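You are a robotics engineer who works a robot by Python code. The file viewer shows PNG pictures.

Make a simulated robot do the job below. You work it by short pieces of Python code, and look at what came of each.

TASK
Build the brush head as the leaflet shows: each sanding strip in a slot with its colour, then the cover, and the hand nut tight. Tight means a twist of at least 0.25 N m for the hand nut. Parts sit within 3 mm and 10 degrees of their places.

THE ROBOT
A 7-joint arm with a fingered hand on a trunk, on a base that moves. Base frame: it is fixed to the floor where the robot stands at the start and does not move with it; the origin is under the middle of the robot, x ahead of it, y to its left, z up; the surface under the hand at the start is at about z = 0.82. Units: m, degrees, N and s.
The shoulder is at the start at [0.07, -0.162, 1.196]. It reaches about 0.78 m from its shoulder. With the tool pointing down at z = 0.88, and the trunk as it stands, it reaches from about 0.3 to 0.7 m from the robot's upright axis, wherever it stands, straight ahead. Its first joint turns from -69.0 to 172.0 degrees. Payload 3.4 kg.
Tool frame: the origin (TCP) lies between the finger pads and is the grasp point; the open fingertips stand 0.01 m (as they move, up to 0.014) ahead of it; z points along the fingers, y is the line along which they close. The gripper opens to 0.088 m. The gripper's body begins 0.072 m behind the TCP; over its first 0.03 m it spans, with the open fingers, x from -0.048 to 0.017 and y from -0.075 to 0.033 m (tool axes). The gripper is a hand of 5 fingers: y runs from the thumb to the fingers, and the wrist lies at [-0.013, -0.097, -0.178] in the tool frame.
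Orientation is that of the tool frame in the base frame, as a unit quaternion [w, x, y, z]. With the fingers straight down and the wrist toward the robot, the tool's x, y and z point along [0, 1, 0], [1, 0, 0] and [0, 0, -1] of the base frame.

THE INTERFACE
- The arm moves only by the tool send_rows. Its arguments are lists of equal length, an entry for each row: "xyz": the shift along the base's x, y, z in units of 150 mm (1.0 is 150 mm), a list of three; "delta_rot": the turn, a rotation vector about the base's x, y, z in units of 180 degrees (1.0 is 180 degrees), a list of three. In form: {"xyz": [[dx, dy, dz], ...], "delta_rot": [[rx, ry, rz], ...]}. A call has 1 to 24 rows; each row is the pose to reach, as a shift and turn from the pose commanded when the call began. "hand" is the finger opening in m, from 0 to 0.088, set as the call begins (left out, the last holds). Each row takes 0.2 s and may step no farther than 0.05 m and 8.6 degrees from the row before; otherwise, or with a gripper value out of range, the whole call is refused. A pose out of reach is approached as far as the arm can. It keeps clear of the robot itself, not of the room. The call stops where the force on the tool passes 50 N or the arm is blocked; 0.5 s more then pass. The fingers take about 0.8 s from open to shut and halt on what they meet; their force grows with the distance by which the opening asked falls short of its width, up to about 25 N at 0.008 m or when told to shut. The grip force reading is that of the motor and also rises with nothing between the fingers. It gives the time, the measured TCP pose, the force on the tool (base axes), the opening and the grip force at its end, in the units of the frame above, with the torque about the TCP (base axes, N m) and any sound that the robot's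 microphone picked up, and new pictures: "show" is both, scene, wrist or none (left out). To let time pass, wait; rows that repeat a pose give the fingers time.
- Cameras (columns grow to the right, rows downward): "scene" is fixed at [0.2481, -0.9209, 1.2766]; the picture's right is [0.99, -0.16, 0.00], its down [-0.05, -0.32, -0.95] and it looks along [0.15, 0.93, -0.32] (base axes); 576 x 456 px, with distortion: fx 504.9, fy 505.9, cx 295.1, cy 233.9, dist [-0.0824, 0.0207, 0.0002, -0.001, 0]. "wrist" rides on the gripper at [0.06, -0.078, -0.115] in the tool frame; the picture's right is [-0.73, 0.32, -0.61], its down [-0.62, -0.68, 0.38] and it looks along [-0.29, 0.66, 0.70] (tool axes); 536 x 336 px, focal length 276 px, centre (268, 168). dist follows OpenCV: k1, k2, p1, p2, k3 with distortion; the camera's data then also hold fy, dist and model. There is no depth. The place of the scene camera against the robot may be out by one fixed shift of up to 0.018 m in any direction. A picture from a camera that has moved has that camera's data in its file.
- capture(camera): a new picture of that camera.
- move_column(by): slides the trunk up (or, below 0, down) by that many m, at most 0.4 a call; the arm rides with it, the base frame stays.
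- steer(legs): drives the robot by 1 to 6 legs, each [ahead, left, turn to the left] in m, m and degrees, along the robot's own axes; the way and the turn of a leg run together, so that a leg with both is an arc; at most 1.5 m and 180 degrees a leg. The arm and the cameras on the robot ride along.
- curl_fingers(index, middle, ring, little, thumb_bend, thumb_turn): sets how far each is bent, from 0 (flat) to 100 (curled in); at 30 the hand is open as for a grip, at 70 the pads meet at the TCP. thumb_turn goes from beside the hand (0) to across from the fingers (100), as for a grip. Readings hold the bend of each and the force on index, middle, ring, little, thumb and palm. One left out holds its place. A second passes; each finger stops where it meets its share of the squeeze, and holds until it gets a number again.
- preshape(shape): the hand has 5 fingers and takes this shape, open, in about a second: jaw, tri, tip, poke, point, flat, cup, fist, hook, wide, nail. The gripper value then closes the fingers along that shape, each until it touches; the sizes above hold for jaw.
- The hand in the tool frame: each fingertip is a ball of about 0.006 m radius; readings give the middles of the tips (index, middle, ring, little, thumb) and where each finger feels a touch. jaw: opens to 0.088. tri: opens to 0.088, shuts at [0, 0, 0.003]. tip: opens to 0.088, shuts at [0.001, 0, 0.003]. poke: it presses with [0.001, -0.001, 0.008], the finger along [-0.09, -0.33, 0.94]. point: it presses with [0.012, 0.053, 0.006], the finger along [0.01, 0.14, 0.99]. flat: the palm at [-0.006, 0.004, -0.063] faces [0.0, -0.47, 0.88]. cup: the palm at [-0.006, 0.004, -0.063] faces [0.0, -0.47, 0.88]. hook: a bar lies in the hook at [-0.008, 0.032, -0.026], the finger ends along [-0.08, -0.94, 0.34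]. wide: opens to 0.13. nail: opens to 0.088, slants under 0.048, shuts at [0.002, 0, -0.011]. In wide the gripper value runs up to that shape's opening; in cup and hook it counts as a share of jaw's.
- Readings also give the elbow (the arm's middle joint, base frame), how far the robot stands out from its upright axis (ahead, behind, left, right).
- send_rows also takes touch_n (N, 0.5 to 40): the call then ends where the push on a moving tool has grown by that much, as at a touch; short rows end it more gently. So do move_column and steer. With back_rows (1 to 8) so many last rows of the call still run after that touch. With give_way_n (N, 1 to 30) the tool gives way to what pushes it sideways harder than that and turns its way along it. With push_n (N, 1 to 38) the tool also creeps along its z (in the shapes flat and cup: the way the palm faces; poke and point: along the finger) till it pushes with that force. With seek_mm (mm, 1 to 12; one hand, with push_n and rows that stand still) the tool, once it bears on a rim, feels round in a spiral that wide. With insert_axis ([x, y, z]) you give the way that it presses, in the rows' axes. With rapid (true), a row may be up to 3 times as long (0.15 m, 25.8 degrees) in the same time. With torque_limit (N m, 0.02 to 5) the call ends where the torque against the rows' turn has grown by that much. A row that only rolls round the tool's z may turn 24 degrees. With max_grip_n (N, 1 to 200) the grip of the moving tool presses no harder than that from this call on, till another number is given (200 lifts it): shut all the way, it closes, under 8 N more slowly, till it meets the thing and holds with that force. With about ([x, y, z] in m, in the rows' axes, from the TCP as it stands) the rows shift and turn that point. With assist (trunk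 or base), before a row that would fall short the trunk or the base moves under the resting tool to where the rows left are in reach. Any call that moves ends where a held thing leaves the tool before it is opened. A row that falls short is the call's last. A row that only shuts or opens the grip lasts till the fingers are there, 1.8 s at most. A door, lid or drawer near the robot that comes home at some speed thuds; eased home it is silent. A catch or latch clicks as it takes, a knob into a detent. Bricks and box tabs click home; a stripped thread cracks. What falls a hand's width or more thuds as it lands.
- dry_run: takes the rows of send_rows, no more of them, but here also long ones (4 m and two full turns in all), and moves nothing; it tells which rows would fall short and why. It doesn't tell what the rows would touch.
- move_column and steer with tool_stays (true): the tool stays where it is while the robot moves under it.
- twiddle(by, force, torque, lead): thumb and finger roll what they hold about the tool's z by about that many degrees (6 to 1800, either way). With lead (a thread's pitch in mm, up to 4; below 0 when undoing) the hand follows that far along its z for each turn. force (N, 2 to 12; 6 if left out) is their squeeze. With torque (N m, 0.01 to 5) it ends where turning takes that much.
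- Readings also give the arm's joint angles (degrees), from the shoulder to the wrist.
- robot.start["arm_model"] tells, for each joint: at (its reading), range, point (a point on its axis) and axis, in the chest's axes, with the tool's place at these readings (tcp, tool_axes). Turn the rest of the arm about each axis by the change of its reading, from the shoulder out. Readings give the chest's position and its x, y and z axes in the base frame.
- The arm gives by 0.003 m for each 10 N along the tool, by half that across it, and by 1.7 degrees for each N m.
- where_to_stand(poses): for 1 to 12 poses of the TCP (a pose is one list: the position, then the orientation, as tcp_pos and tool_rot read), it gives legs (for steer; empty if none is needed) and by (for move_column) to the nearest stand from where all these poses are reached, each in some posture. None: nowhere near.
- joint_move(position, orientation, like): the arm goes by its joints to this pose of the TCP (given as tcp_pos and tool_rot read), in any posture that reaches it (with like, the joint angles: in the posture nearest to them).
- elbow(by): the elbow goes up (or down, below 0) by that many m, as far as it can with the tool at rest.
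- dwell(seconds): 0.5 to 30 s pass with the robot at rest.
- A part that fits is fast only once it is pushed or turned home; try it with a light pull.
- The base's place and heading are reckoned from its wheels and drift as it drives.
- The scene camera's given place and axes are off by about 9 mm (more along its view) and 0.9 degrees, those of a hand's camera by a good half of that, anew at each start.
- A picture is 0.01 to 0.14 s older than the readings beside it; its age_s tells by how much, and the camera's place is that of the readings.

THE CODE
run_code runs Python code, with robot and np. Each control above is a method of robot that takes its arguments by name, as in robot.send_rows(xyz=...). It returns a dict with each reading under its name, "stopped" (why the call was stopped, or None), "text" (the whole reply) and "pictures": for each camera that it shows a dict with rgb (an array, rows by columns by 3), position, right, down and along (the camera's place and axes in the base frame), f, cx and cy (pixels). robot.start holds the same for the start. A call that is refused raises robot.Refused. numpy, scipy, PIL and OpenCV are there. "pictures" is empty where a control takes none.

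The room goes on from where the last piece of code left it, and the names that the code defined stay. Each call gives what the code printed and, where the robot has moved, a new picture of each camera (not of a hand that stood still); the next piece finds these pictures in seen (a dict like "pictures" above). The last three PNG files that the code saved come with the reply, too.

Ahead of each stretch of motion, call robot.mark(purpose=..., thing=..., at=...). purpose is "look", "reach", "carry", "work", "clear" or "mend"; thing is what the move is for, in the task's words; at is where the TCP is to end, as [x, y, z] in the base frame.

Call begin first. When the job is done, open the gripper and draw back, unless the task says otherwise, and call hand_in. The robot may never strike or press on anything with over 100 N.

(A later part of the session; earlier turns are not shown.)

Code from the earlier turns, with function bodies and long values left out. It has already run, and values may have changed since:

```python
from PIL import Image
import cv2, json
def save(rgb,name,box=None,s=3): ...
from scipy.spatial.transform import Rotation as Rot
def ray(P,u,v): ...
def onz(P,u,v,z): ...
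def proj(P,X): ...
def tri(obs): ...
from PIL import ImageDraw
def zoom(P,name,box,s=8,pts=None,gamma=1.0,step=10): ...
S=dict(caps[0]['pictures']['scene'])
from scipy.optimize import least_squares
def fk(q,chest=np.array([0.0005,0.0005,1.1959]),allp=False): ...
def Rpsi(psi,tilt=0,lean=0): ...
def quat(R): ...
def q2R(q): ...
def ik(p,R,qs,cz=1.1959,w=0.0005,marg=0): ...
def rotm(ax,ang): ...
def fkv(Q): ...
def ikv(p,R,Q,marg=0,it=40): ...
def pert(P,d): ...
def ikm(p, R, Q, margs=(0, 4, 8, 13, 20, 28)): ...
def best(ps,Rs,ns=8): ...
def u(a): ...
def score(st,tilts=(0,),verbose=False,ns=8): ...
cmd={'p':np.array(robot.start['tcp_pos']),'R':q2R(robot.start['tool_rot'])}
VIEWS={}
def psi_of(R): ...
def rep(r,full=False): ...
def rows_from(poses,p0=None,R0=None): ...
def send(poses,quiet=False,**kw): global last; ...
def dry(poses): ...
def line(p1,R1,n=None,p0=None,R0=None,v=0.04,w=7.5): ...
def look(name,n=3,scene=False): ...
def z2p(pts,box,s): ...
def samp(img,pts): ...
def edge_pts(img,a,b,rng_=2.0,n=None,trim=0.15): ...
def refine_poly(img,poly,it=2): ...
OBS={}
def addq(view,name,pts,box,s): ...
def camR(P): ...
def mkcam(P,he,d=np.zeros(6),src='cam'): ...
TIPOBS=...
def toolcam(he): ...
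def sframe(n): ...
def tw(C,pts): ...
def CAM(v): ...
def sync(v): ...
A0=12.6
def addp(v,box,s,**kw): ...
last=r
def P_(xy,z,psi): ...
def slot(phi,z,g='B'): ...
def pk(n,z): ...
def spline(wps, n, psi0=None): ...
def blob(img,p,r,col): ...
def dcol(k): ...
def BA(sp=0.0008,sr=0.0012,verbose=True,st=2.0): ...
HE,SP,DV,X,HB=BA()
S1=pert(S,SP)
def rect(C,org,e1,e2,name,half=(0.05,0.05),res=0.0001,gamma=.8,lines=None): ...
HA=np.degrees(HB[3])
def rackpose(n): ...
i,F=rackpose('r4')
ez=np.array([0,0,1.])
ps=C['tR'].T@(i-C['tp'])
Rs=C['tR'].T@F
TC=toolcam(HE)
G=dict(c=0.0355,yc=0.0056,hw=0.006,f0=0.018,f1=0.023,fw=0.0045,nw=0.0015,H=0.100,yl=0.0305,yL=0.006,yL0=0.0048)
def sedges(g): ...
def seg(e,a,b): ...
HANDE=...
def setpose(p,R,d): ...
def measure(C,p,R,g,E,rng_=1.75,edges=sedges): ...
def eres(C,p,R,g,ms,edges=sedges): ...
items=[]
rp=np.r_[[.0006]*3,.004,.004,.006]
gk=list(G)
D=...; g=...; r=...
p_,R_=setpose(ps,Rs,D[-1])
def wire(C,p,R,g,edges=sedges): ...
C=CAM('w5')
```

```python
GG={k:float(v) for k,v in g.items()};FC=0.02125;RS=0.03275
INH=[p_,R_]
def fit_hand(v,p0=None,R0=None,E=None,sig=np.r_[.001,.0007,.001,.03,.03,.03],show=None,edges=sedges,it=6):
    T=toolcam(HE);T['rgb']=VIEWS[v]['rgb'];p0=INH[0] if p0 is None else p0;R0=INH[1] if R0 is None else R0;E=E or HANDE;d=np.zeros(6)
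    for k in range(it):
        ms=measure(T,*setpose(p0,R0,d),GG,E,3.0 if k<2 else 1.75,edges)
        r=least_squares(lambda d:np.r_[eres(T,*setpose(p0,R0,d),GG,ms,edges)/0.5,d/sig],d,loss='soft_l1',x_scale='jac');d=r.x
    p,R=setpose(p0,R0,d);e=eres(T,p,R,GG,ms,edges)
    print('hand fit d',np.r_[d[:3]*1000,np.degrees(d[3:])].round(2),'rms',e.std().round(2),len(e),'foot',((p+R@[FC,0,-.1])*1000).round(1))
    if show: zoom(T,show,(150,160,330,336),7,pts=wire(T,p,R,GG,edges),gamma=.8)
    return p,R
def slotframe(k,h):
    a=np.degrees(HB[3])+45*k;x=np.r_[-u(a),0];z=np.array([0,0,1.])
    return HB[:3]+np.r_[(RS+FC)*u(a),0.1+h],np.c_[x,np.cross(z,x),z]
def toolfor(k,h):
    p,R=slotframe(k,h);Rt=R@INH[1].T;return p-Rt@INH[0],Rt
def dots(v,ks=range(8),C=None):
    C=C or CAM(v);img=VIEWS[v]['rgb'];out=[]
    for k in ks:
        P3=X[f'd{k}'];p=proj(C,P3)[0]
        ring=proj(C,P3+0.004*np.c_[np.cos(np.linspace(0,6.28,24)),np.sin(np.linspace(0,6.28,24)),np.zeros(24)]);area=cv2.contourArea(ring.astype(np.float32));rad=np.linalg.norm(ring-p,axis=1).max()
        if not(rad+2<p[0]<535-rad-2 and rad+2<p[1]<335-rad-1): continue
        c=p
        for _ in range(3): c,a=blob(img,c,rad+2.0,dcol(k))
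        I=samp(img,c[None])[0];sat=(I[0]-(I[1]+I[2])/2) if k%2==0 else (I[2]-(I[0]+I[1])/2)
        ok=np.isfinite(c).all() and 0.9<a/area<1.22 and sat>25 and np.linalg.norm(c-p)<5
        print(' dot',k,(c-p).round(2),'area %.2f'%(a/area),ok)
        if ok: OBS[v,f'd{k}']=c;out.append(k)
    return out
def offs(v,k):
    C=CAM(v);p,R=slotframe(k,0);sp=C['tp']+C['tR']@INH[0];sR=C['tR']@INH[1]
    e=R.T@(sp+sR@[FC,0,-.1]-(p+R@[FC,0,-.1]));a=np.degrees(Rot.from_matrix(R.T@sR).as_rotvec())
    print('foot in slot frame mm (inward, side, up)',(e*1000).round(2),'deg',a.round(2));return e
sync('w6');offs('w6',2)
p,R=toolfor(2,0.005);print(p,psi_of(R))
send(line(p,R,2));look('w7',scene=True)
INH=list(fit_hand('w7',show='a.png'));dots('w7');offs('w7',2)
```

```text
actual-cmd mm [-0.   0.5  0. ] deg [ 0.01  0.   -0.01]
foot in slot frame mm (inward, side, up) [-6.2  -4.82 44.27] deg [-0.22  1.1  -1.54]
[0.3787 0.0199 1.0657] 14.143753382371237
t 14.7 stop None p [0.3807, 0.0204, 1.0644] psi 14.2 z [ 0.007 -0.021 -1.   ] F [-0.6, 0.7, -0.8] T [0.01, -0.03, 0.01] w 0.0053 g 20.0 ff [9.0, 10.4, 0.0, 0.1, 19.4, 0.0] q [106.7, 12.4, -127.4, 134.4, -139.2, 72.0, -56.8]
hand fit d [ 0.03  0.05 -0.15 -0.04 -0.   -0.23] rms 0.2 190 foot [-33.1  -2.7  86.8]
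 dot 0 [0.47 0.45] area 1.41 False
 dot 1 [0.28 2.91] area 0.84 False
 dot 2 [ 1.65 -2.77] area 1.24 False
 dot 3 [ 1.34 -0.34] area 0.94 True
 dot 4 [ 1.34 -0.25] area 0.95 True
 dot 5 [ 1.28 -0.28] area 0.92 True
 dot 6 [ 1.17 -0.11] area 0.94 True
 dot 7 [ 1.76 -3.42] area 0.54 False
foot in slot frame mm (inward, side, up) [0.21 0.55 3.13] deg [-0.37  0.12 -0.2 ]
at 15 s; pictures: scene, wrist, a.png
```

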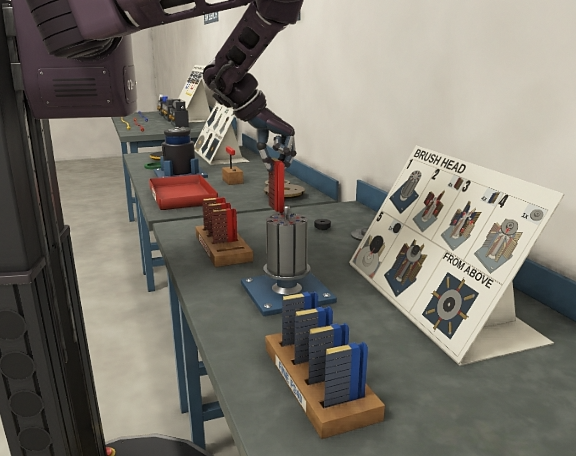

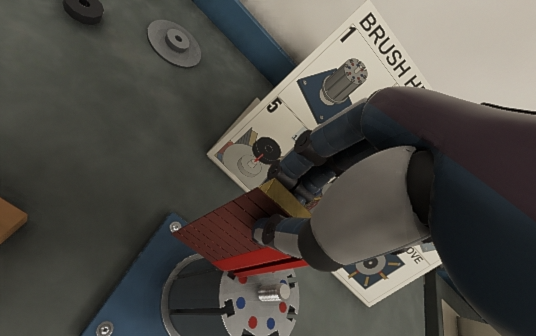

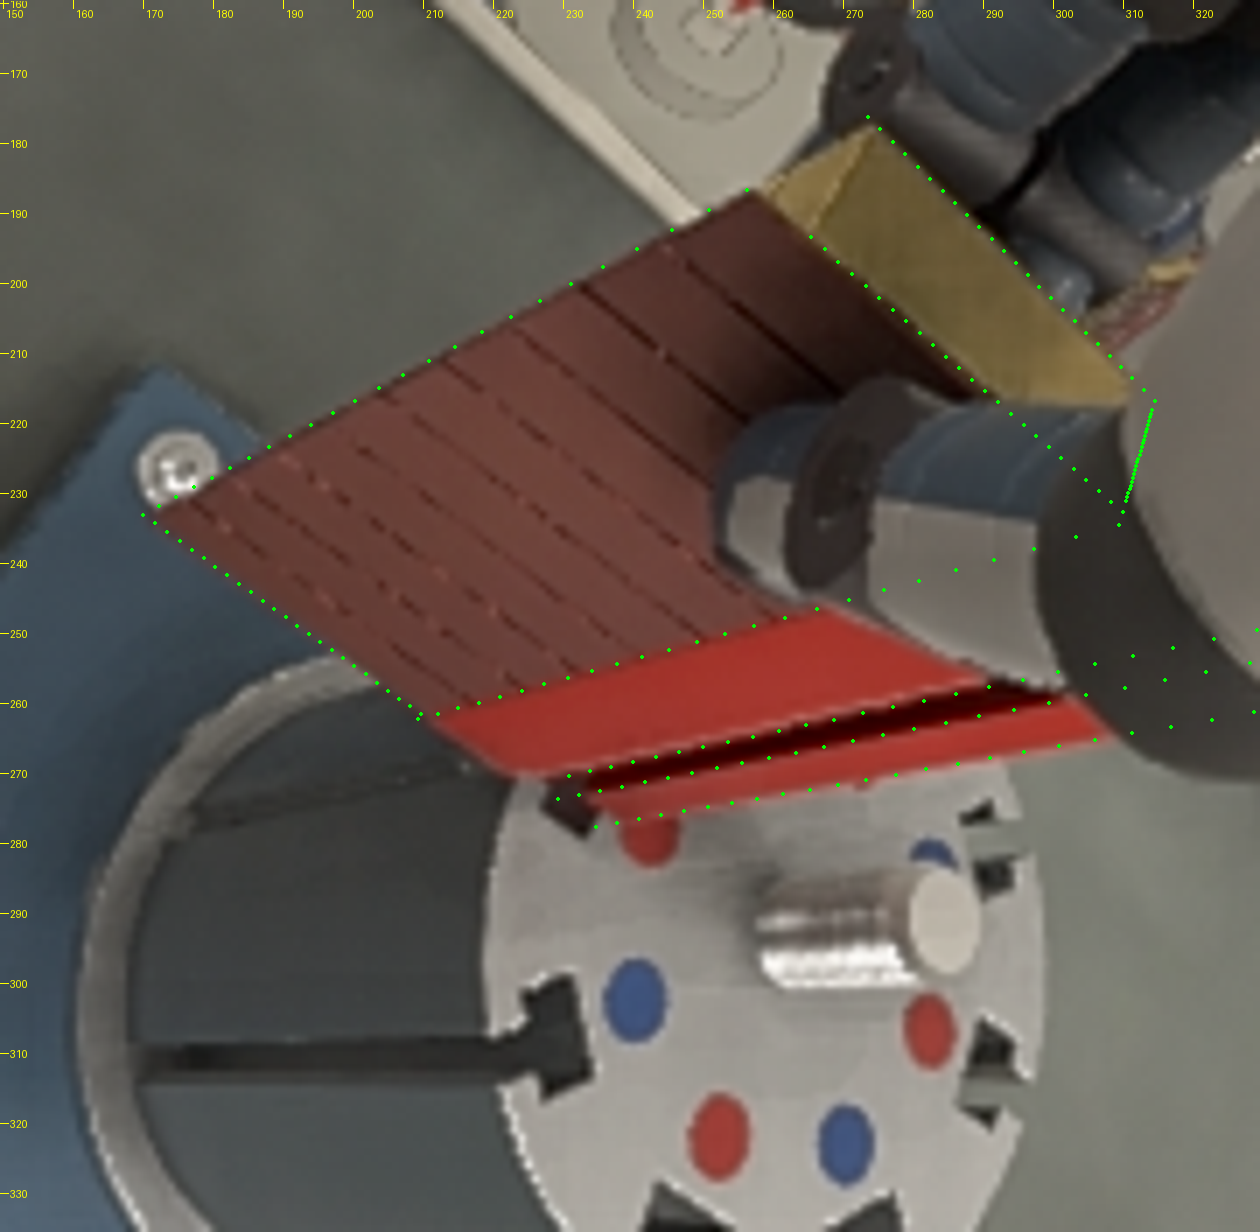

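```python
addp('w7',(150,160),7,stud=(945,921),sc3=(178,468))
HE,SP,DV,X,HB=BA();S1=pert(S,SP)
INH=list(fit_hand('w7'));e=offs('w7',2)
def slotwire(k):
    a=np.degrees(HB[3])+45*k;L=np.array([(40,-2.3),(36,-2.3),(36,-5.25),(29.5,-5.25),(29.5,5.25),(36,5.25),(36,2.3),(40,2.3)])/1000
    L=np.concatenate([np.linspace(L[i],L[i+1],5) for i in range(7)]);return HB[:3]+np.c_[L[:,:1]*u(a)+L[:,1:]*u(a+90),np.zeros(len(L))]
C=CAM('w7');zoom(VIEWS['w7'],'a.png',(205,250,305,336),12,pts=np.concatenate([proj(C,slotwire(k)) for k in range(8)]),gamma=.8)
zoom(VIEWS['w7s'],'b.png',(255,150,315,230),14,pts=np.r_[wire(S1,C['tp']+C['tR']@INH[0],C['tR']@INH[1],GG)[::3],proj(S1,[X[f'd{k}'] for k in range(8)])],gamma=.8)
```

```text
cost 29.64405992032764 n 174 
he [-0.0004  0.0002  0.0077  0.0046 -0.0025  0.0065  0.001  -0.1318  0.0185] 
sd [0.0008 0.0009 0.0013 0.0026 0.0023 0.0045 0.0025 0.4542 0.4425] 
s [ 0.016  -0.035  -0.0018 -0.0152 -0.0015  0.0024] 
hub [ 0.3924 -0.0468  0.9755  0.2199  0.0227  0.0259] 12.599902371623527 [0.0012 0.0011 0.0022 0.005  0.0002 0.0005]
{'w0': [0.3, -0.4, 0.2], 'w1': [0.0, -0.1, 0.0], 'w2': [-1.0, -0.3, -0.2], 'w3': [0.6, 0.8, 0.0], 'w5': [-0.1, -0.3, 0.1], 'w6': [0.2, 0.3, 0.3], 'w7': [-0.3, 0.2, -0.5]}
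hand fit d [-0.02 -0.13  0.09 -0.02 -0.01 -0.02] rms 0.2 190 foot [-33.1  -2.9  86.7]
foot in slot frame mm (inward, side, up) [-0.3   0.08  2.21] deg [-0.4   0.11 -0.21]
at 15 s; pictures: a.png, b.png
```

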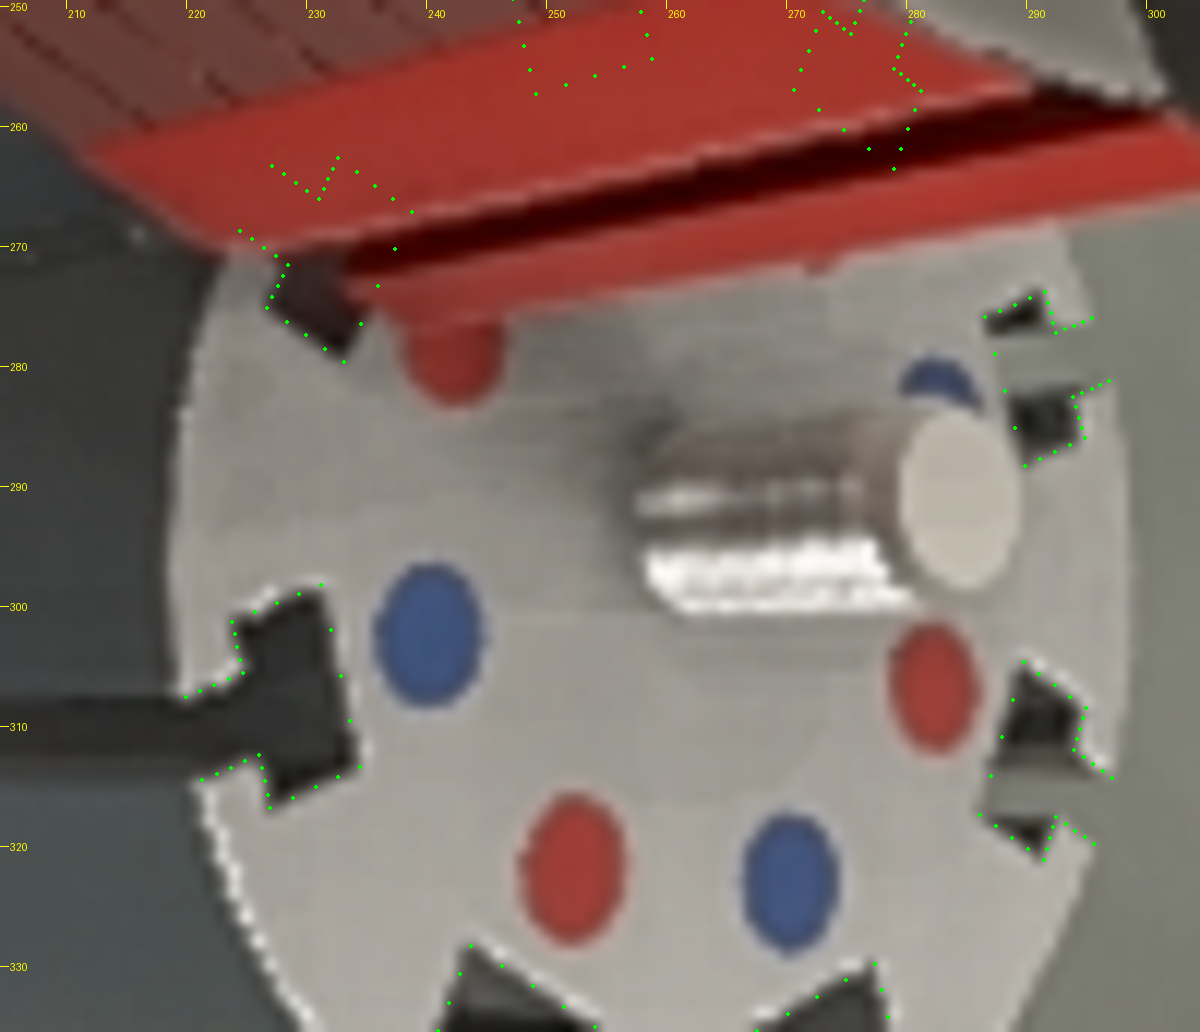

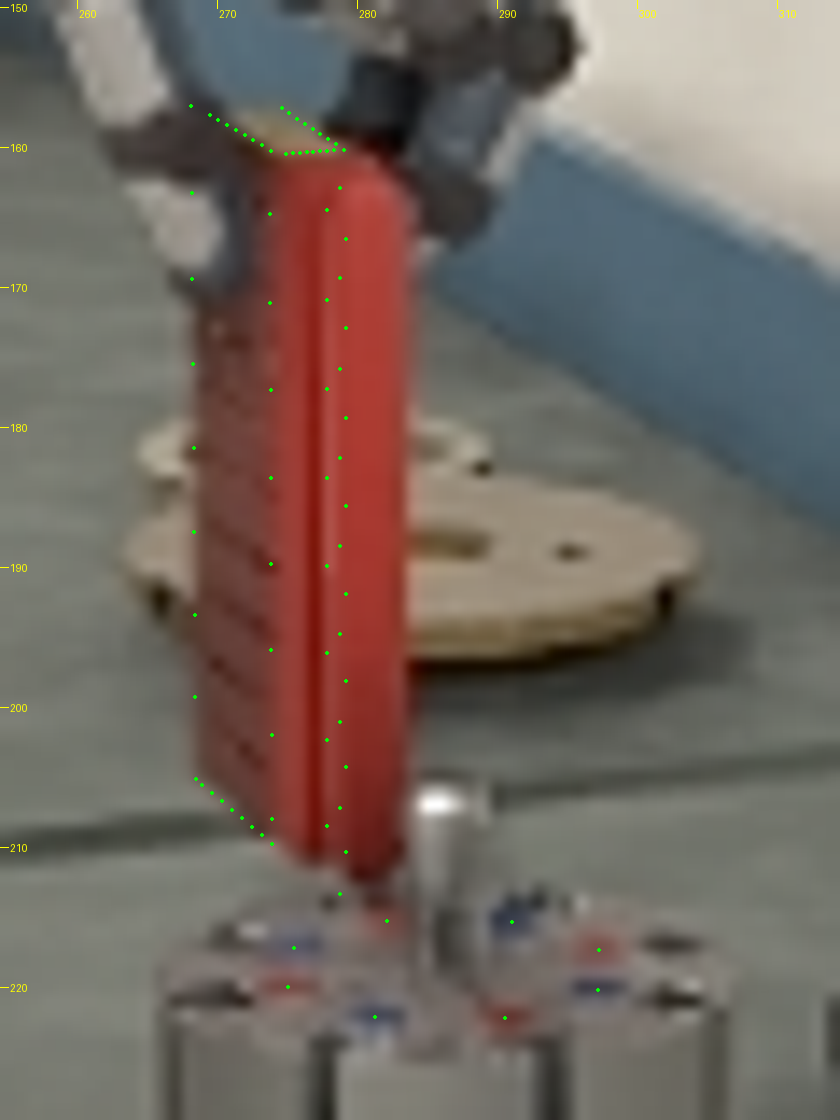

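```python
sync('w7')
p,R=toolfor(2,0)
robot.mark(purpose='carry',thing='red sanding strip',at=(p-[0,0,.1]).tolist())
hs=[-0.002,-0.006,-0.012,-0.02,-0.03,-0.04,-0.05,-0.06,-0.07,-0.08,-0.09,-0.096,-0.099]
r=send([toolfor(2,h) for h in hs],touch_n=6);look('w8',scene=True)
fit_hand('w8',E=dict(outer=(.03,.9),top=(.1,.5),topL=(.08,.85),hold=(.45,.9)),show='a.png');offs('w8',2)
zoom(VIEWS['w8s'],'b.png',(245,180,325,290),10,gamma=.8)
```

```text
actual-cmd mm [ 0.9  0.1 -2.1] deg [0.05 0.36 0.03]
t 19.3 stop None p [0.3794, 0.0194, 0.9673] psi 14.1 z [ 0.015 -0.019 -1.   ] F [1.2, 0.3, -0.4] T [0.04, 0.0, 0.01] w 0.0055 g 20.3 ff [8.5, 11.2, 0.0, 0.0, 18.7, 0.1] q [95.0, 10.3, -132.9, 128.1, -151.1, 74.1, -54.3]
hand fit d [ 0.2  -0.44 -0.07 -0.06 -0.32 -1.89] rms 0.18 96 foot [-33.8  -4.2  86.7]
foot in slot frame mm (inward, side, up) [ -0.28   0.88 -95.8 ] deg [ 0.17  0.08 -0.27]
at 19 s; pictures: scene, wrist, a.png, b.png
```

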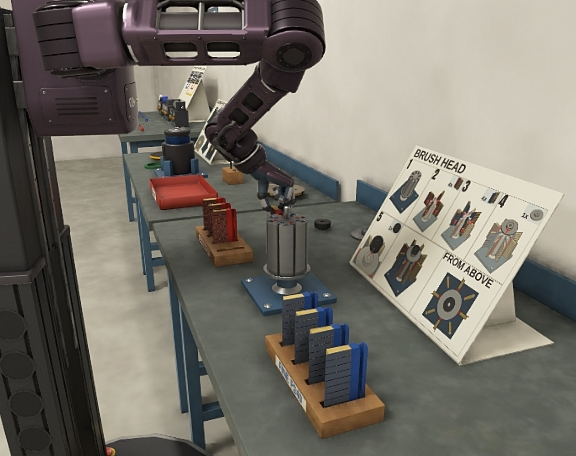

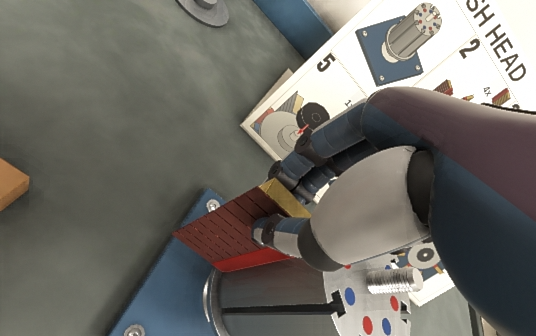

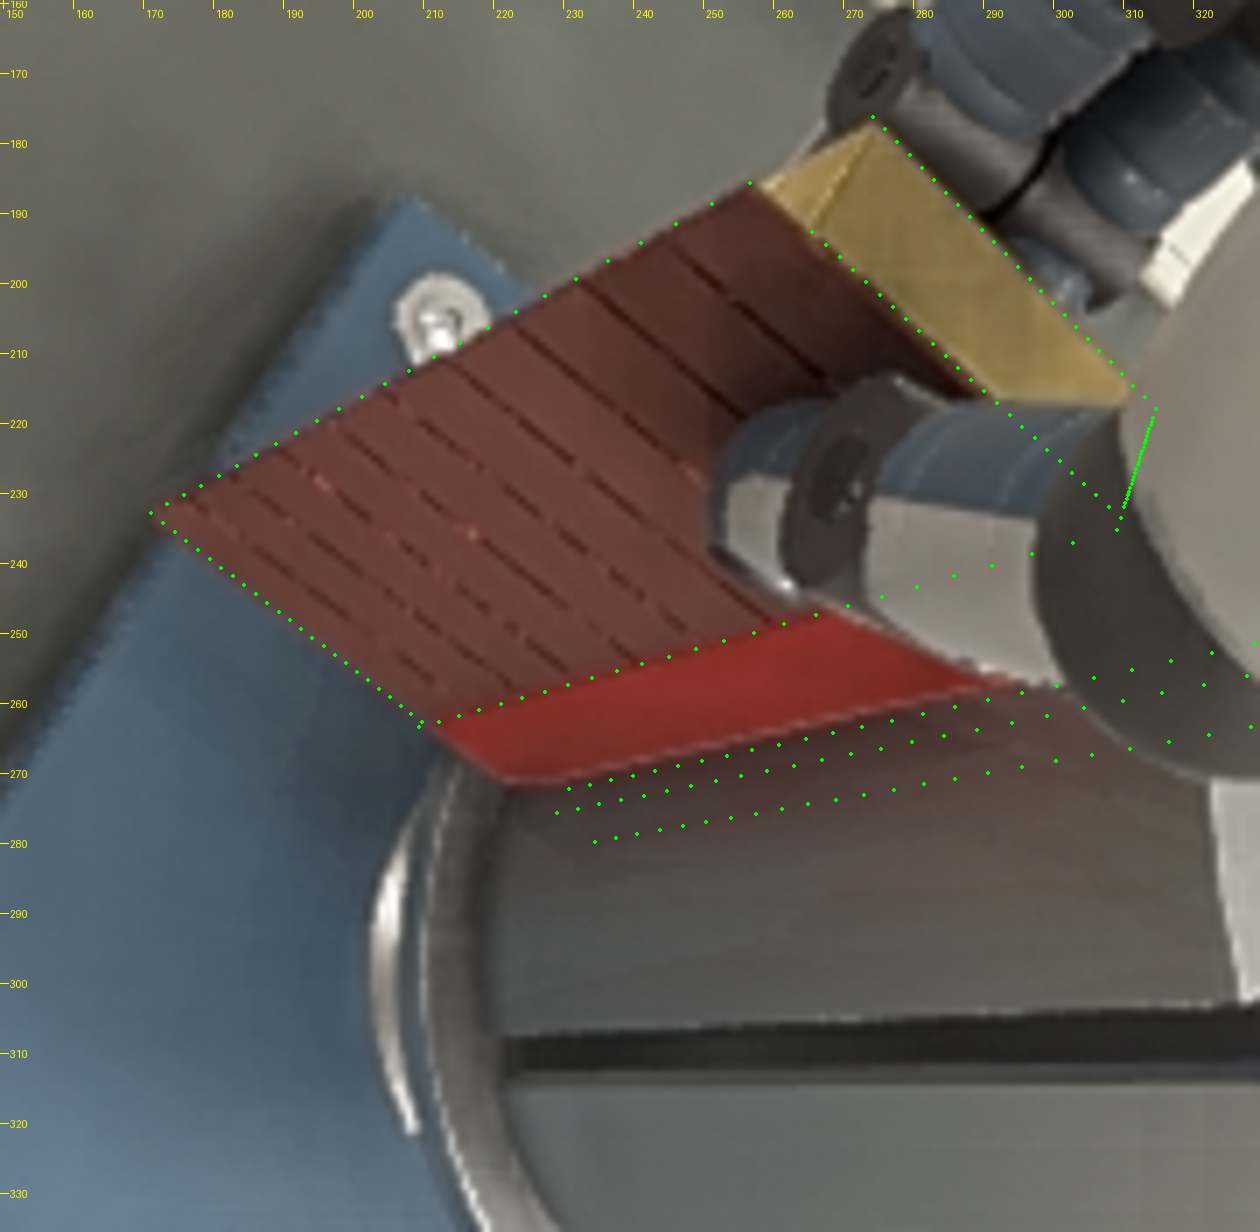

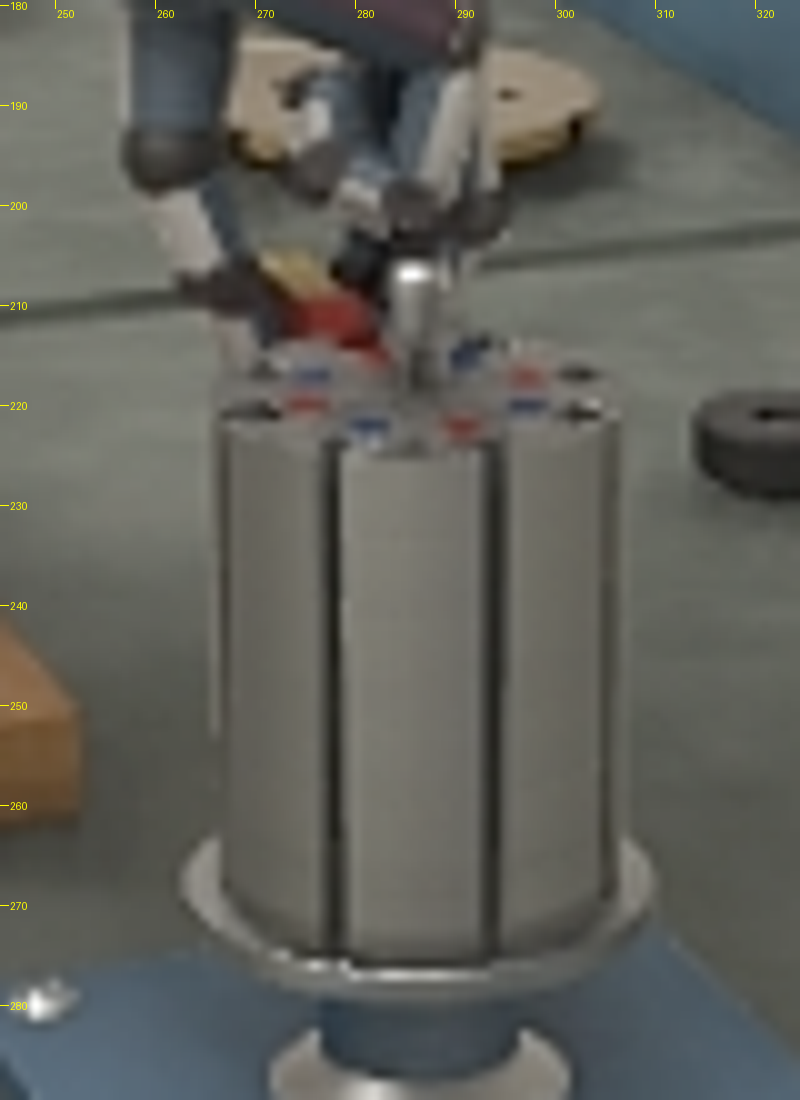

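```python
print(last['chest position'])
dots('w8')
p0=cmd['p'].copy();R0=cmd['R']
r=send([(p0-[0,0,d],R0) for d in (0.002,0.004,0.006,0.008)],touch_n=3);look('w9',scene=True);print(r['text'])
fit_hand('w9',E=dict(outer=(.03,.9),top=(.1,.5),topL=(.08,.85),hold=(.45,.9)));offs('w9',2)
zoom(VIEWS['w9s'],'b.png',(245,180,325,290),10,gamma=.8)
```

```text
[0.0016, -0.0019, 1.2965]
 dot 0 [ 3.42 -0.83] area 1.48 False
 dot 1 [ 0.54 -0.39] area 0.93 False
 dot 2 [2.45 2.3 ] area 0.60 False
 dot 3 [ 1.38 -1.04] area 0.99 True
 dot 6 [ 1.18 -0.73] area 0.99 True
 dot 7 [ 1.91 -6.14] area 0.70 False
t 20.8 stop stopped in row 4: the force on the tool changed by as much as was asked; the commanded pose now lies on the row's line, as far along as the tool got p [0.3776, 0.0209, 0.9606] psi 14.1 z [ 0.014 -0.021 -1.   ] F [1.1, -0.9, 1.1] T [0.0, 0.0, 0.01] w 0.0065 g 20.3 ff [9.9, 11.0, 0.0, 0.0, 20.3, 0.0] q [94.2, 10.1, -133.3, 127.5, -151.7, 74.1, -54.2]
time_s: 20.8
tcp_pos: [0.3776, 0.0209, 0.9606]
tool_rot: [0.012, 0.615, 0.789, -0.004]
contact_force: [1.1, -0.9, 1.1]
wrist_torque: [0.0, 0.0, 0.01]
gripper_width: 0.0065
grip_force: 20.3
shape: tri
bend: [70.0, 70.0, 100.0, 100.0, 65.0, 100.0]
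finger forces: [9.9, 11.0, 0.0, 0.0, 20.3, 0.0]
fingertips: [[0.0085, 0.0065, 0.002], [-0.0089, 0.007, 0.0027], [-0.0205, -0.0043, -0.0546], [-0.0316, -0.005, -0.0594], [0.0009, -0.0111, 0.0024]]
touch: [[0.0079, 0.0037, 0.002], [-0.0076, 0.0041, 0.003], -, -, [0.0014, -0.008, 0.0019]]
joint angles: [94.2, 10.1, -133.3, 127.5, -151.7, 74.1, -54.2]
elbow: [0.3783, -0.194, 1.3006]
joints allow a turn about the tool's z of: [360.0, -70.0]
trunk travel left (down, up): [-0.783, 0.157]
robot x, y, heading: [-0.0001, -0.0039, 0.1]
stands out: [0.444, 0.261, 0.261, 0.27]
chest position: [0.0015, -0.0022, 1.2965]
chest axes: [[1.0, 0.0, -0.0008], [0.0, 1.0, 0.0011], [0.0008, -0.0011, 1.0]]
stopped in row 4: the force on the tool changed by as much as was asked; the commanded pose now lies on the row's line, as far along as the tool got
hand fit d [ 0.07 -0.7   0.21  0.21 -0.22 -0.12] rms 0.18 96 foot [-33.6  -3.3  86.4]
foot in slot frame mm (inward, side, up) [   0.52    0.27 -100.15] deg [ 0.02  0.04 -0.13]
at 21 s; pictures: scene, wrist, b.png
```

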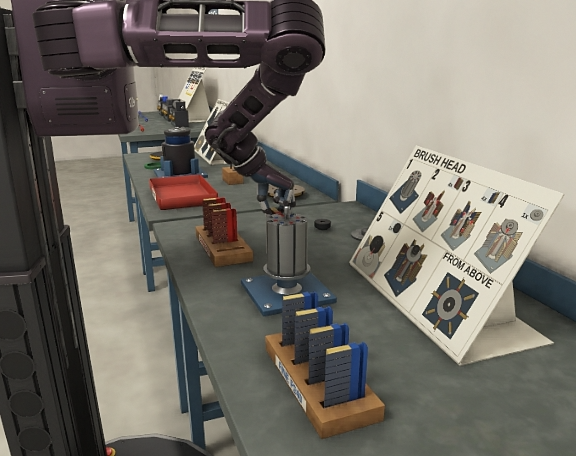

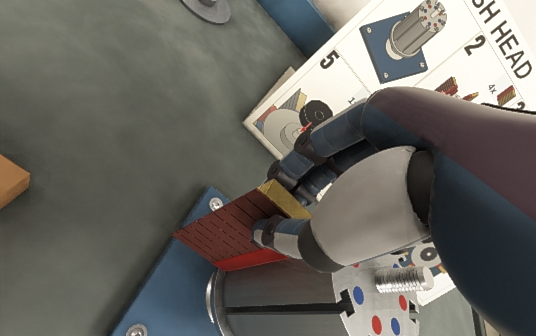

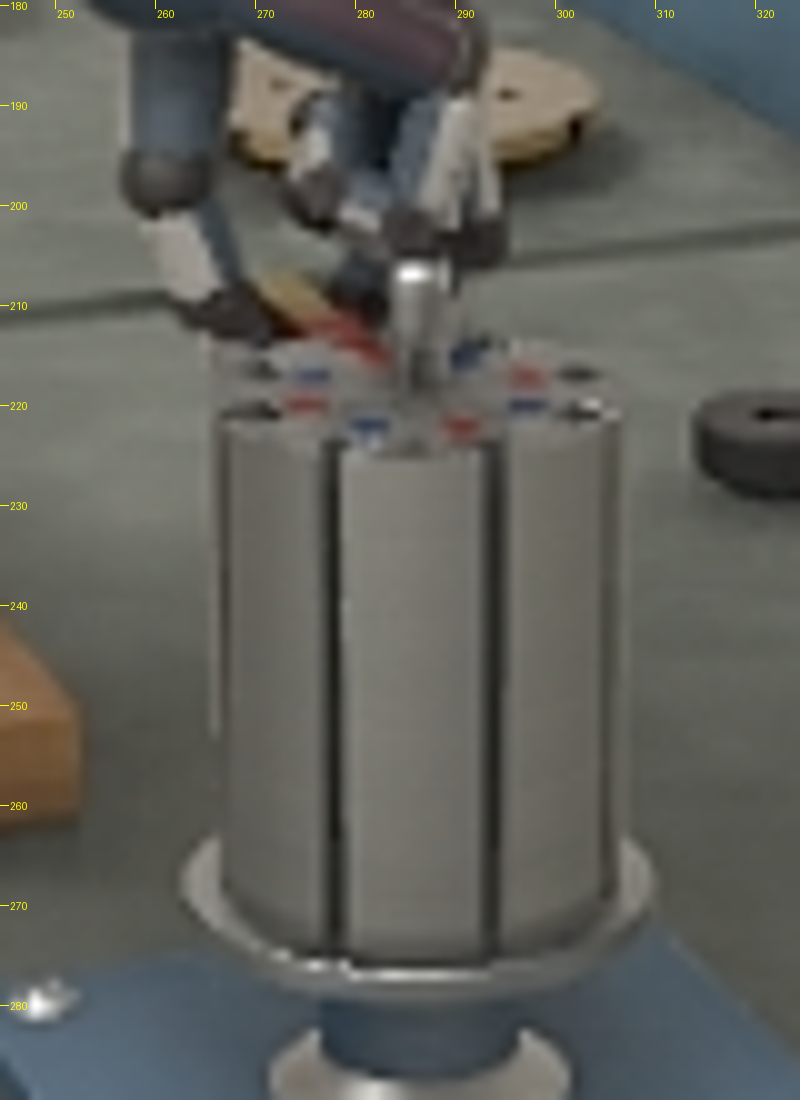

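```python
HUB=HB[:2].copy();A0=12.6
REDP={n:sframe(n)[0] for n in ('r1','r2','r3','r4')};print(REDP)
def slot(phi,z,g='B'): return P_(HUB+.068*u(phi),z,phi+(-90 if g=='B' else 90))
base=[slot(103,1.01),pk('r3',.97),pk('r3',.91),pk('r3',1.03),P_((.36,.1),1.09,13),slot(13,1.08),slot(13,.96),slot(13,1.02)]
for mid in ([P_((.39,-.03),1.04,-167),P_((.33,.09),1.02,-212)],[P_((.41,-.03),1.04,-130),P_((.35,.0),1.04,-190)],[P_((.38,.0),1.04,-150),P_((.3,.1),1.02,-205)]):
    dry(base+mid+[pk('r2',.97),pk('r2',.91),pk('r2',1.03),P_((.33,.05),1.11,160),slot(-77,1.1),slot(-77,.96)]);print()
```

```text
{'r1': array([0.2593, 0.3018, 0.9253]), 'r2': array([0.2706, 0.251 , 0.9253]), 'r3': array([0.2819, 0.2   , 0.9255]), 'r4': array([0.2932, 0.1496, 0.9249])}
would fall short: row 9, 10, 11, 14, 15, 16 (row 9: joint 3, 7 at its end (1 is at the shoulder); short by 0.031 m and 118.0 degrees; another posture of the arm reaches the last pose; with assist the robot looks for a place from which the rows are in reach)
fingertips at the last pose, as now bent (base frame): [[0.404, -0.123, 0.957], [0.4, -0.108, 0.956], [0.408, -0.093, 1.014], [0.407, -0.083, 1.018], [0.42, -0.113, 0.957]]

would fall short: row 10, 11, 14, 15, 16 (row 10: joint 3, 7 at its end (1 is at the shoulder); short by 0.017 m and 82.0 degrees; another posture of the arm reaches the last pose; with assist the robot looks for a place from which the rows are in reach)
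fingertips at the last pose, as now bent (base frame): [[0.404, -0.123, 0.957], [0.4, -0.108, 0.956], [0.408, -0.093, 1.014], [0.407, -0.083, 1.018], [0.42, -0.113, 0.957]]

would fall short: row 10, 14, 15, 16 (row 10: joint 3, 5 at its end (1 is at the shoulder); short by 0.001 m and 4.0 degrees; another posture of the arm reaches the last pose; with assist the robot looks for a place from which the rows are in reach)
fingertips at the last pose, as now bent (base frame): [[0.404, -0.123, 0.957], [0.4, -0.108, 0.956], [0.408, -0.093, 1.014], [0.407, -0.083, 1.018], [0.42, -0.113, 0.957]]
at 21 s; pictures: scene, wrist
```

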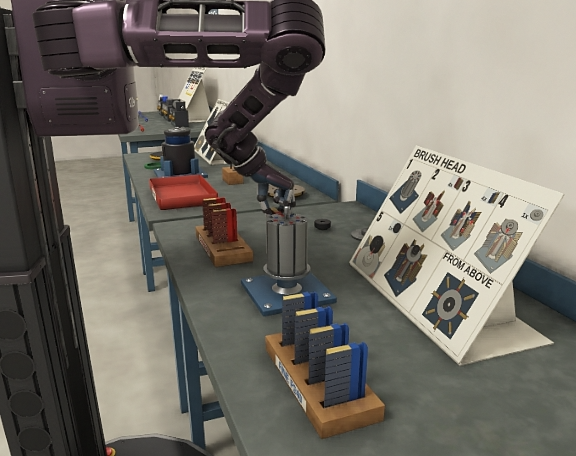

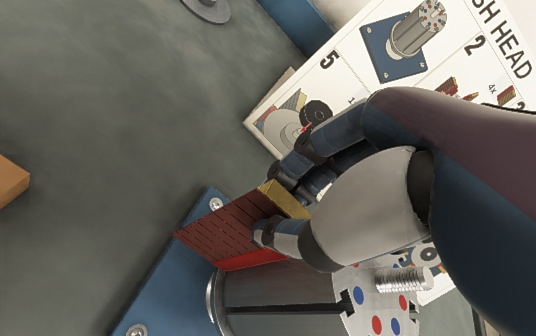

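```python
def dry2(wps,psi0=None):
    a0=psi_of(cmd['R']) if psi0 is None else psi0
    xyz=[((np.array(p)-cmd['p'])/0.15).tolist() for p,a in wps];rot=[[0,0,(a-a0)/180] for p,a in wps]
    try: print(robot.dry_run(xyz=xyz,delta_rot=rot)['text'].split('\n')[0])
    except robot.Refused as e: print('refused',e)
def SL(phi,z,psi): return (np.r_[HUB+.068*u(phi),z],psi)
def PK(n,z,psi): return (np.r_[REDP[n][:2]-.013*u(A0),z],psi)
base=[SL(103,1.01,13),PK('r3',.97,103),PK('r3',.91,103),PK('r3',1.03,103),((.36,.1,1.09),13),SL(13,1.08,-77),SL(13,.96,-77),SL(13,1.02,-77)]
for mid in ([((.39,-.03,1.04),-167),((.33,.09,1.02),-212)],[((.41,-.03,1.04),-130),((.35,.0,1.04),-190)],[((.38,.0,1.04),-150),((.3,.1,1.02),-205)]):
    dry2(base+mid+[PK('r2',.97,-257),PK('r2',.91,-257),PK('r2',1.03,-257),((.33,.05,1.11),-200),SL(-77,1.1,-167),SL(-77,.96,-167)]);print()
```

```text
every row is in reach

every row is in reach

every row is in reach
at 21 s; pictures: scene, wrist
```

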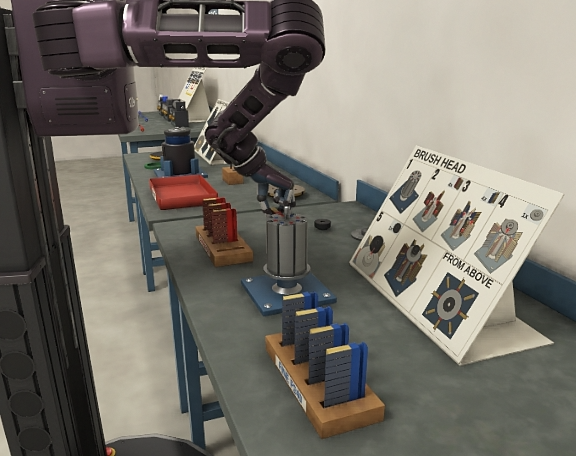

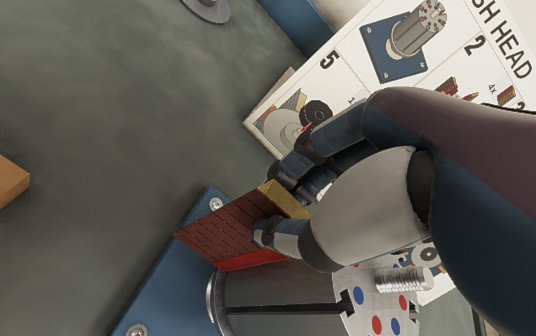

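```python
def rows_from(poses,p0=None,R0=None):
    p0=cmd['p'] if p0 is None else p0;R0=cmd['R'] if R0 is None else R0
    xyz=[((np.array(p)-p0)/0.15).tolist() for p,R in poses];rot=[];prev=np.zeros(3)
    for p,R in poses:
        v=Rot.from_matrix(R@R0.T).as_rotvec();n=np.linalg.norm(v)
        if n>1: v=min((v,v*(1-2*np.pi/n)),key=lambda w:np.linalg.norm(w-prev))
        prev=v;rot.append((v/np.pi).tolist())
    return xyz,rot
def spline(wps,p0=None,a0=None,v=0.045):
    from scipy.interpolate import PchipInterpolator
    p0=cmd['p'] if p0 is None else p0
    if a0 is None: a0=psi_of(cmd['R']);a0+=360*np.round((wps[0][1]-a0)/360)
    Y=np.array([np.r_[p0,a0]]+[np.r_[p,a] for p,a in wps])
    def ln(Y): d=np.diff(Y,axis=0);return np.maximum(np.linalg.norm(d[:,:3],axis=1)/v,np.abs(d[:,3])/7.9)
    s=np.r_[0,np.cumsum(ln(Y))];Z=PchipInterpolator(s,Y)(np.linspace(0,s[-1],400));s=np.r_[0,np.cumsum(ln(Z))]
    n=int(np.ceil(s[-1]+0.65));w=np.ones(n)
    if n>2: w[0]=0.75;w[-1]=0.6
    t=np.cumsum(w)/w.sum();Z=np.array([np.interp(t*s[-1],s,Z[:,k]) for k in range(4)]).T
    return [(z[:3],Rpsi(z[3])) for z in Z]
def pickpose(i,g,z):
    # strip origin i; strip's mid-plane 1.3 mm to the thumb side of the TCP
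    psi=A0+(90 if g=='B' else -90);p=np.r_[i[:2]-0.0135*u(A0)+0.0013*u(psi),z];return p,psi
sync('w9')
robot.mark(purpose='clear',thing='red sanding strip',at=(cmd['p']+[0,0,.04]).tolist())
p0=cmd['p'].copy();R0=cmd['R'];a0=psi_of(R0)
send([(p0,R0),(p0+[0,0,.012],R0),(p0+[0,0,.038],Rpsi(a0))],hand=0.032)
p,psi=pickpose(REDP['r3'],'B',0.926)
robot.mark(purpose='reach',thing='red sanding strip',at=[p[0],p[1],0.909])
path=spline([((0.335,0.11,1.0),58),((p[0],p[1],0.965),psi),(p,psi)]);print(len(path))
send(path);look('w10',scene=True)
def inrack(v,n_i,F):
    C=CAM(v);return C['tR'].T@(n_i-C['tp']),C['tR'].T@F
RACKE=dict(outer=(.03,.7),top=(.1,.9),topL=(.1,.9),hold=(.4,.72),yin=(0,1))
pi,Ri=inrack('w10',*rackpose('r3'));print(pi)
pi,Ri=fit_hand('w10',pi,Ri,RACKE,sig=np.r_[.002,.002,.001,.005,.005,.01],show='a.png');print(pi)
zoom(VIEWS['w10s'],'b.png',(245,180,325,290),10,gamma=.8)
```

```text
actual-cmd mm [ 1.7 -1.6  0.6] deg [0.01 0.11 0.11]
t 22.8 stop None p [0.3756, 0.0193, 0.9983] psi 14.1 z [ 0.    -0.003 -1.   ] F [0.7, -0.3, -0.2] T [-0.03, 0.02, 0.01] w 0.0317 g 0.1 ff [0.1, 0.0, 0.0, 0.1, 0.1, 0.0] q [99.7, 12.6, -129.9, 132.3, -146.6, 73.5, -55.5]
13
t 26.0 stop None p [0.2686, 0.1993, 0.9249] psi 102.6 z [ 0.002  0.004 -1.   ] F [0.1, 0.5, -0.2] T [0.01, -0.02, 0.01] w 0.0317 g 0.0 ff [0.0, 0.1, 0.1, 0.1, 0.0, 0.0] q [78.6, -3.8, -120.3, 101.9, -122.5, 28.3, -159.8]
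[-0.0137 -0.002   0.0003]
hand fit d [ 0.28  0.6  -0.09  0.    0.29 -0.25] rms 0.31 91 foot [-34.5  -2.1 100.6]
[-0.014  -0.0014  0.0004]
at 26 s; pictures: scene, wrist, a.png, b.png
```

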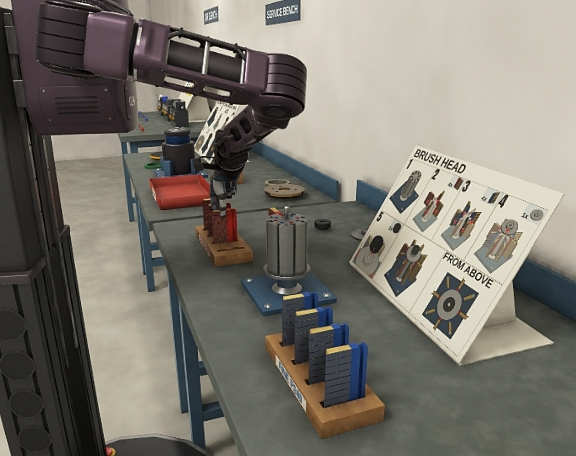

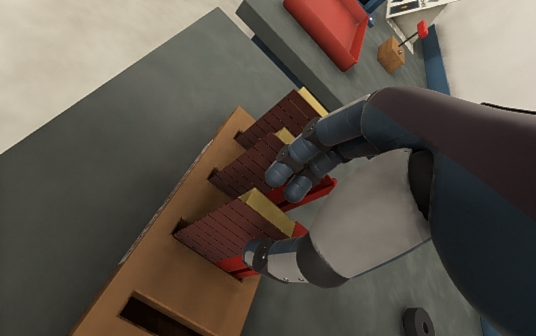

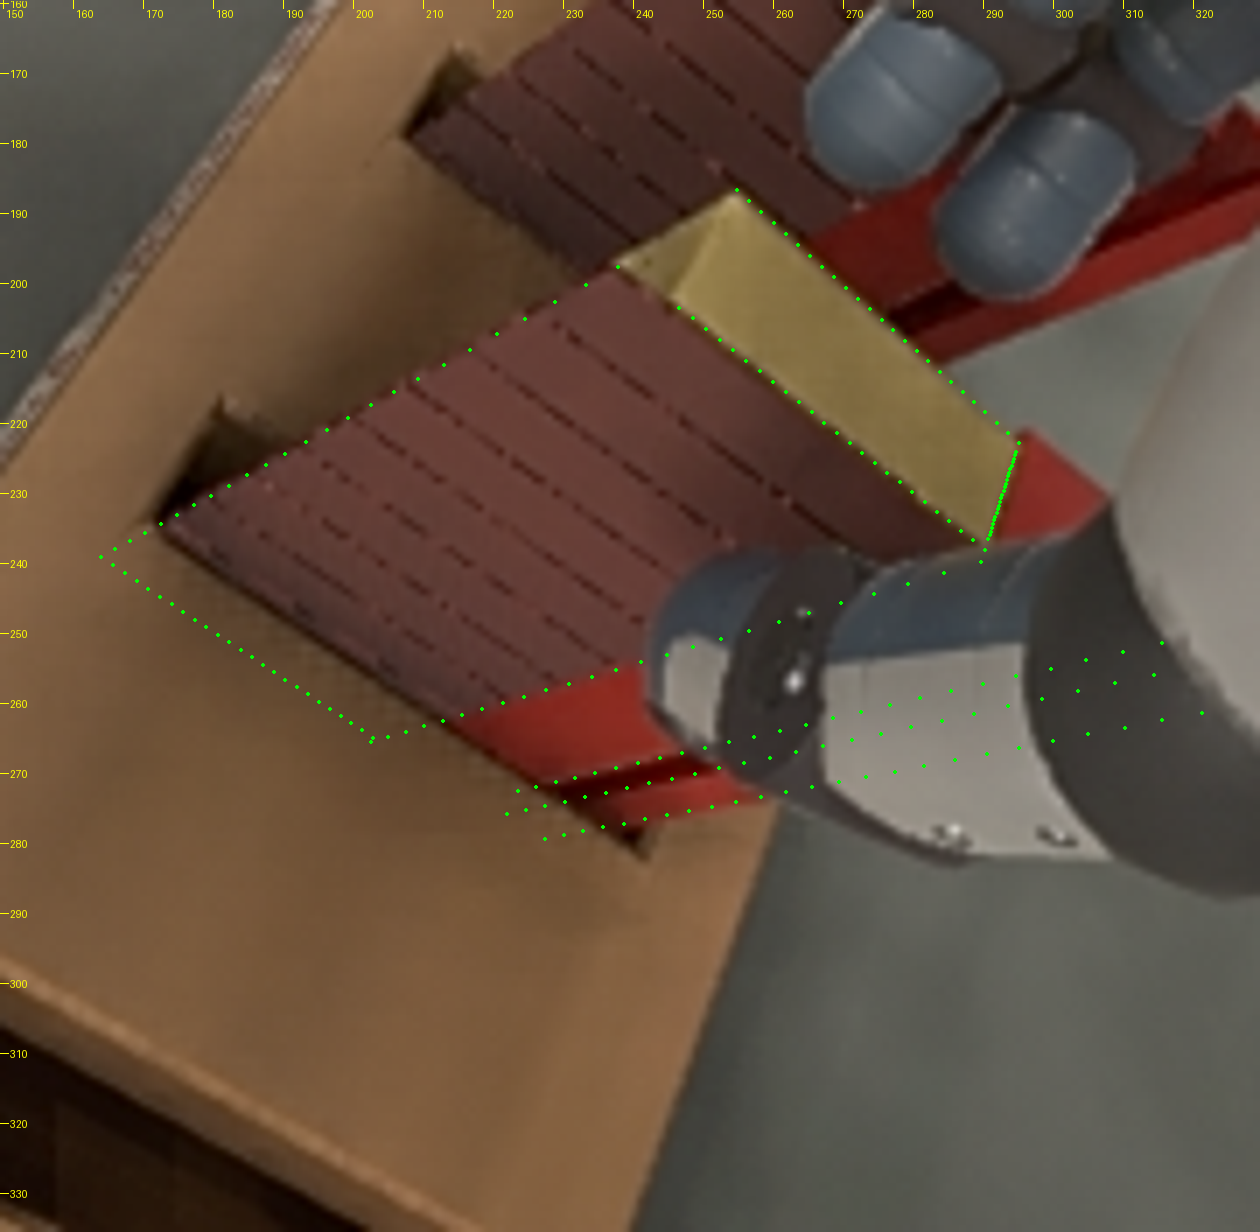

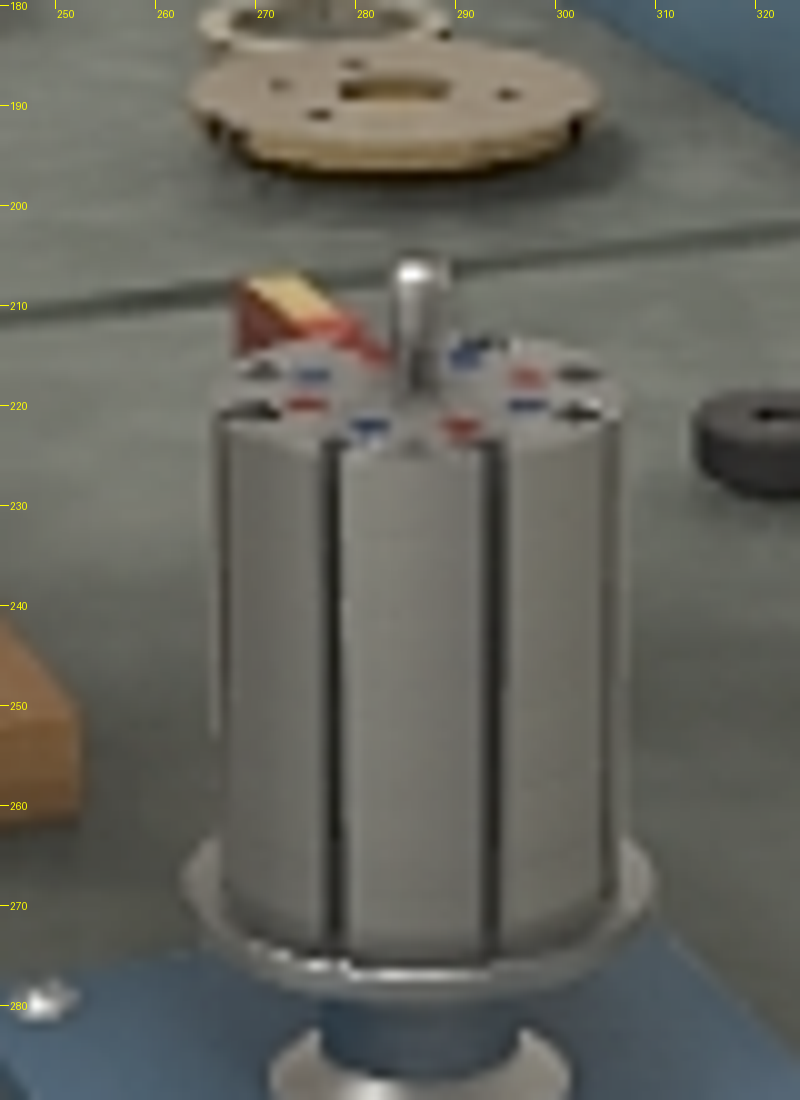

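```python
INH_B=[np.array([-0.0140,-0.0015,-0.0143]),np.diag([-1.,1,-1])]
def grasp(v,pi,Ri,want):
    sync(v);R=cmd['R'].copy();p=cmd['p']+R@(pi-want[0])
    send([(cmd['p']+(p-cmd['p'])*[1,1,.65],R),(p,R)],quiet=True)
    r=send([(p,R)],hand=0.0,max_grip_n=20);print(r.get('touch'))
    return r
grasp('w10',pi,Ri,INH_B)
assert last['gripper_width']>0.003 and min(last['finger forces'][:2])>2
INH=[INH_B[0].copy(),INH_B[1].copy()]
p,R=toolfor(0,0.008);p0=cmd['p'].copy()
robot.mark(purpose='carry',thing='red sanding strip',at=(p-[0,0,.108]).tolist())
up=[(p0+[0,0,d],cmd['R']) for d in (0.012,0.035,0.075,0.115)];send(up)
path=spline([((.355,.11,1.09),20),((0.44,0.0,1.09),-55),(p,psi_of(R))],a0=psi_of(cmd['R']));print(len(path))
path=path if len(path)<=24 else None
if path is None:
    path=spline([((.355,.11,1.09),20),((0.44,0.0,1.09),-55),(p,psi_of(R))],a0=psi_of(cmd['R']));send(path[:12]);send(path[12:])
else: send(path)
look('w11',scene=True)
INH=list(fit_hand('w11',show='a.png'));dots('w11');offs('w11',0)
```

```text
actual-cmd mm [-0.3  0.6 -0.2] deg [ 0.35 -0.07  0.14]
t 28.4 stop None p [0.2677, 0.1983, 0.9101] psi 102.6 z [ 0.002  0.004 -1.   ] F [0.3, 0.9, 0.6] T [0.01, -0.03, 0.01] w 0.0069 g 20.1 ff [4.8, 7.1, 0.0, 0.1, 11.7, 0.1] q [74.7, -2.9, -118.9, 100.5, -123.2, 30.2, -162.9]
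[[0.0072, 0.0059, 0.0024], [-0.0073, 0.0048, 0.0024], None, None, [0.0001, -0.0059, 0.0038]]
t 29.9 stop None p [0.2688, 0.1997, 1.0276] psi 102.6 z [ 0.002  0.004 -1.   ] F [-0.5, 0.3, -0.9] T [0.01, 0.04, 0.02] w 0.0048 g 19.2 ff [10.1, 10.3, 0.0, 0.1, 20.5, 0.0] q [88.0, 0.0, -107.2, 112.6, -109.8, 39.0, -162.3]
24
t 35.1 stop None p [0.4596, -0.0332, 1.0665] psi -77.3 z [-0.001  0.006 -1.   ] F [-0.3, 0.4, -0.3] T [0.03, -0.02, -0.01] w 0.0043 g 19.9 ff [8.6, 11.9, 0.0, 0.0, 20.4, 0.0] q [115.9, -1.6, -133.7, 97.5, -76.5, 81.3, -18.7]
hand fit d [ 1.91  1.6   0.18 -0.42  2.05  1.05] rms 0.22 189 foot [-33.6  -0.3  86.2]
 dot 0 [1.46 1.13] area 0.90 False
 dot 1 [1.57 1.25] area 0.85 False
 dot 2 [1.59 1.46] area 0.86 False
 dot 3 [1.55 1.36] area 0.88 False
 dot 4 [1.52 1.25] area 0.88 False
 dot 5 [ 1.68 -1.38] area 0.62 False
 dot 6 [ 0.82 -0.91] area 1.49 False
 dot 7 [0.12 3.79] area 1.00 False
foot in slot frame mm (inward, side, up) [-1.85  2.58  5.88] deg [-0.65  2.02  1.24]
at 35 s; pictures: scene, wrist, a.png
```

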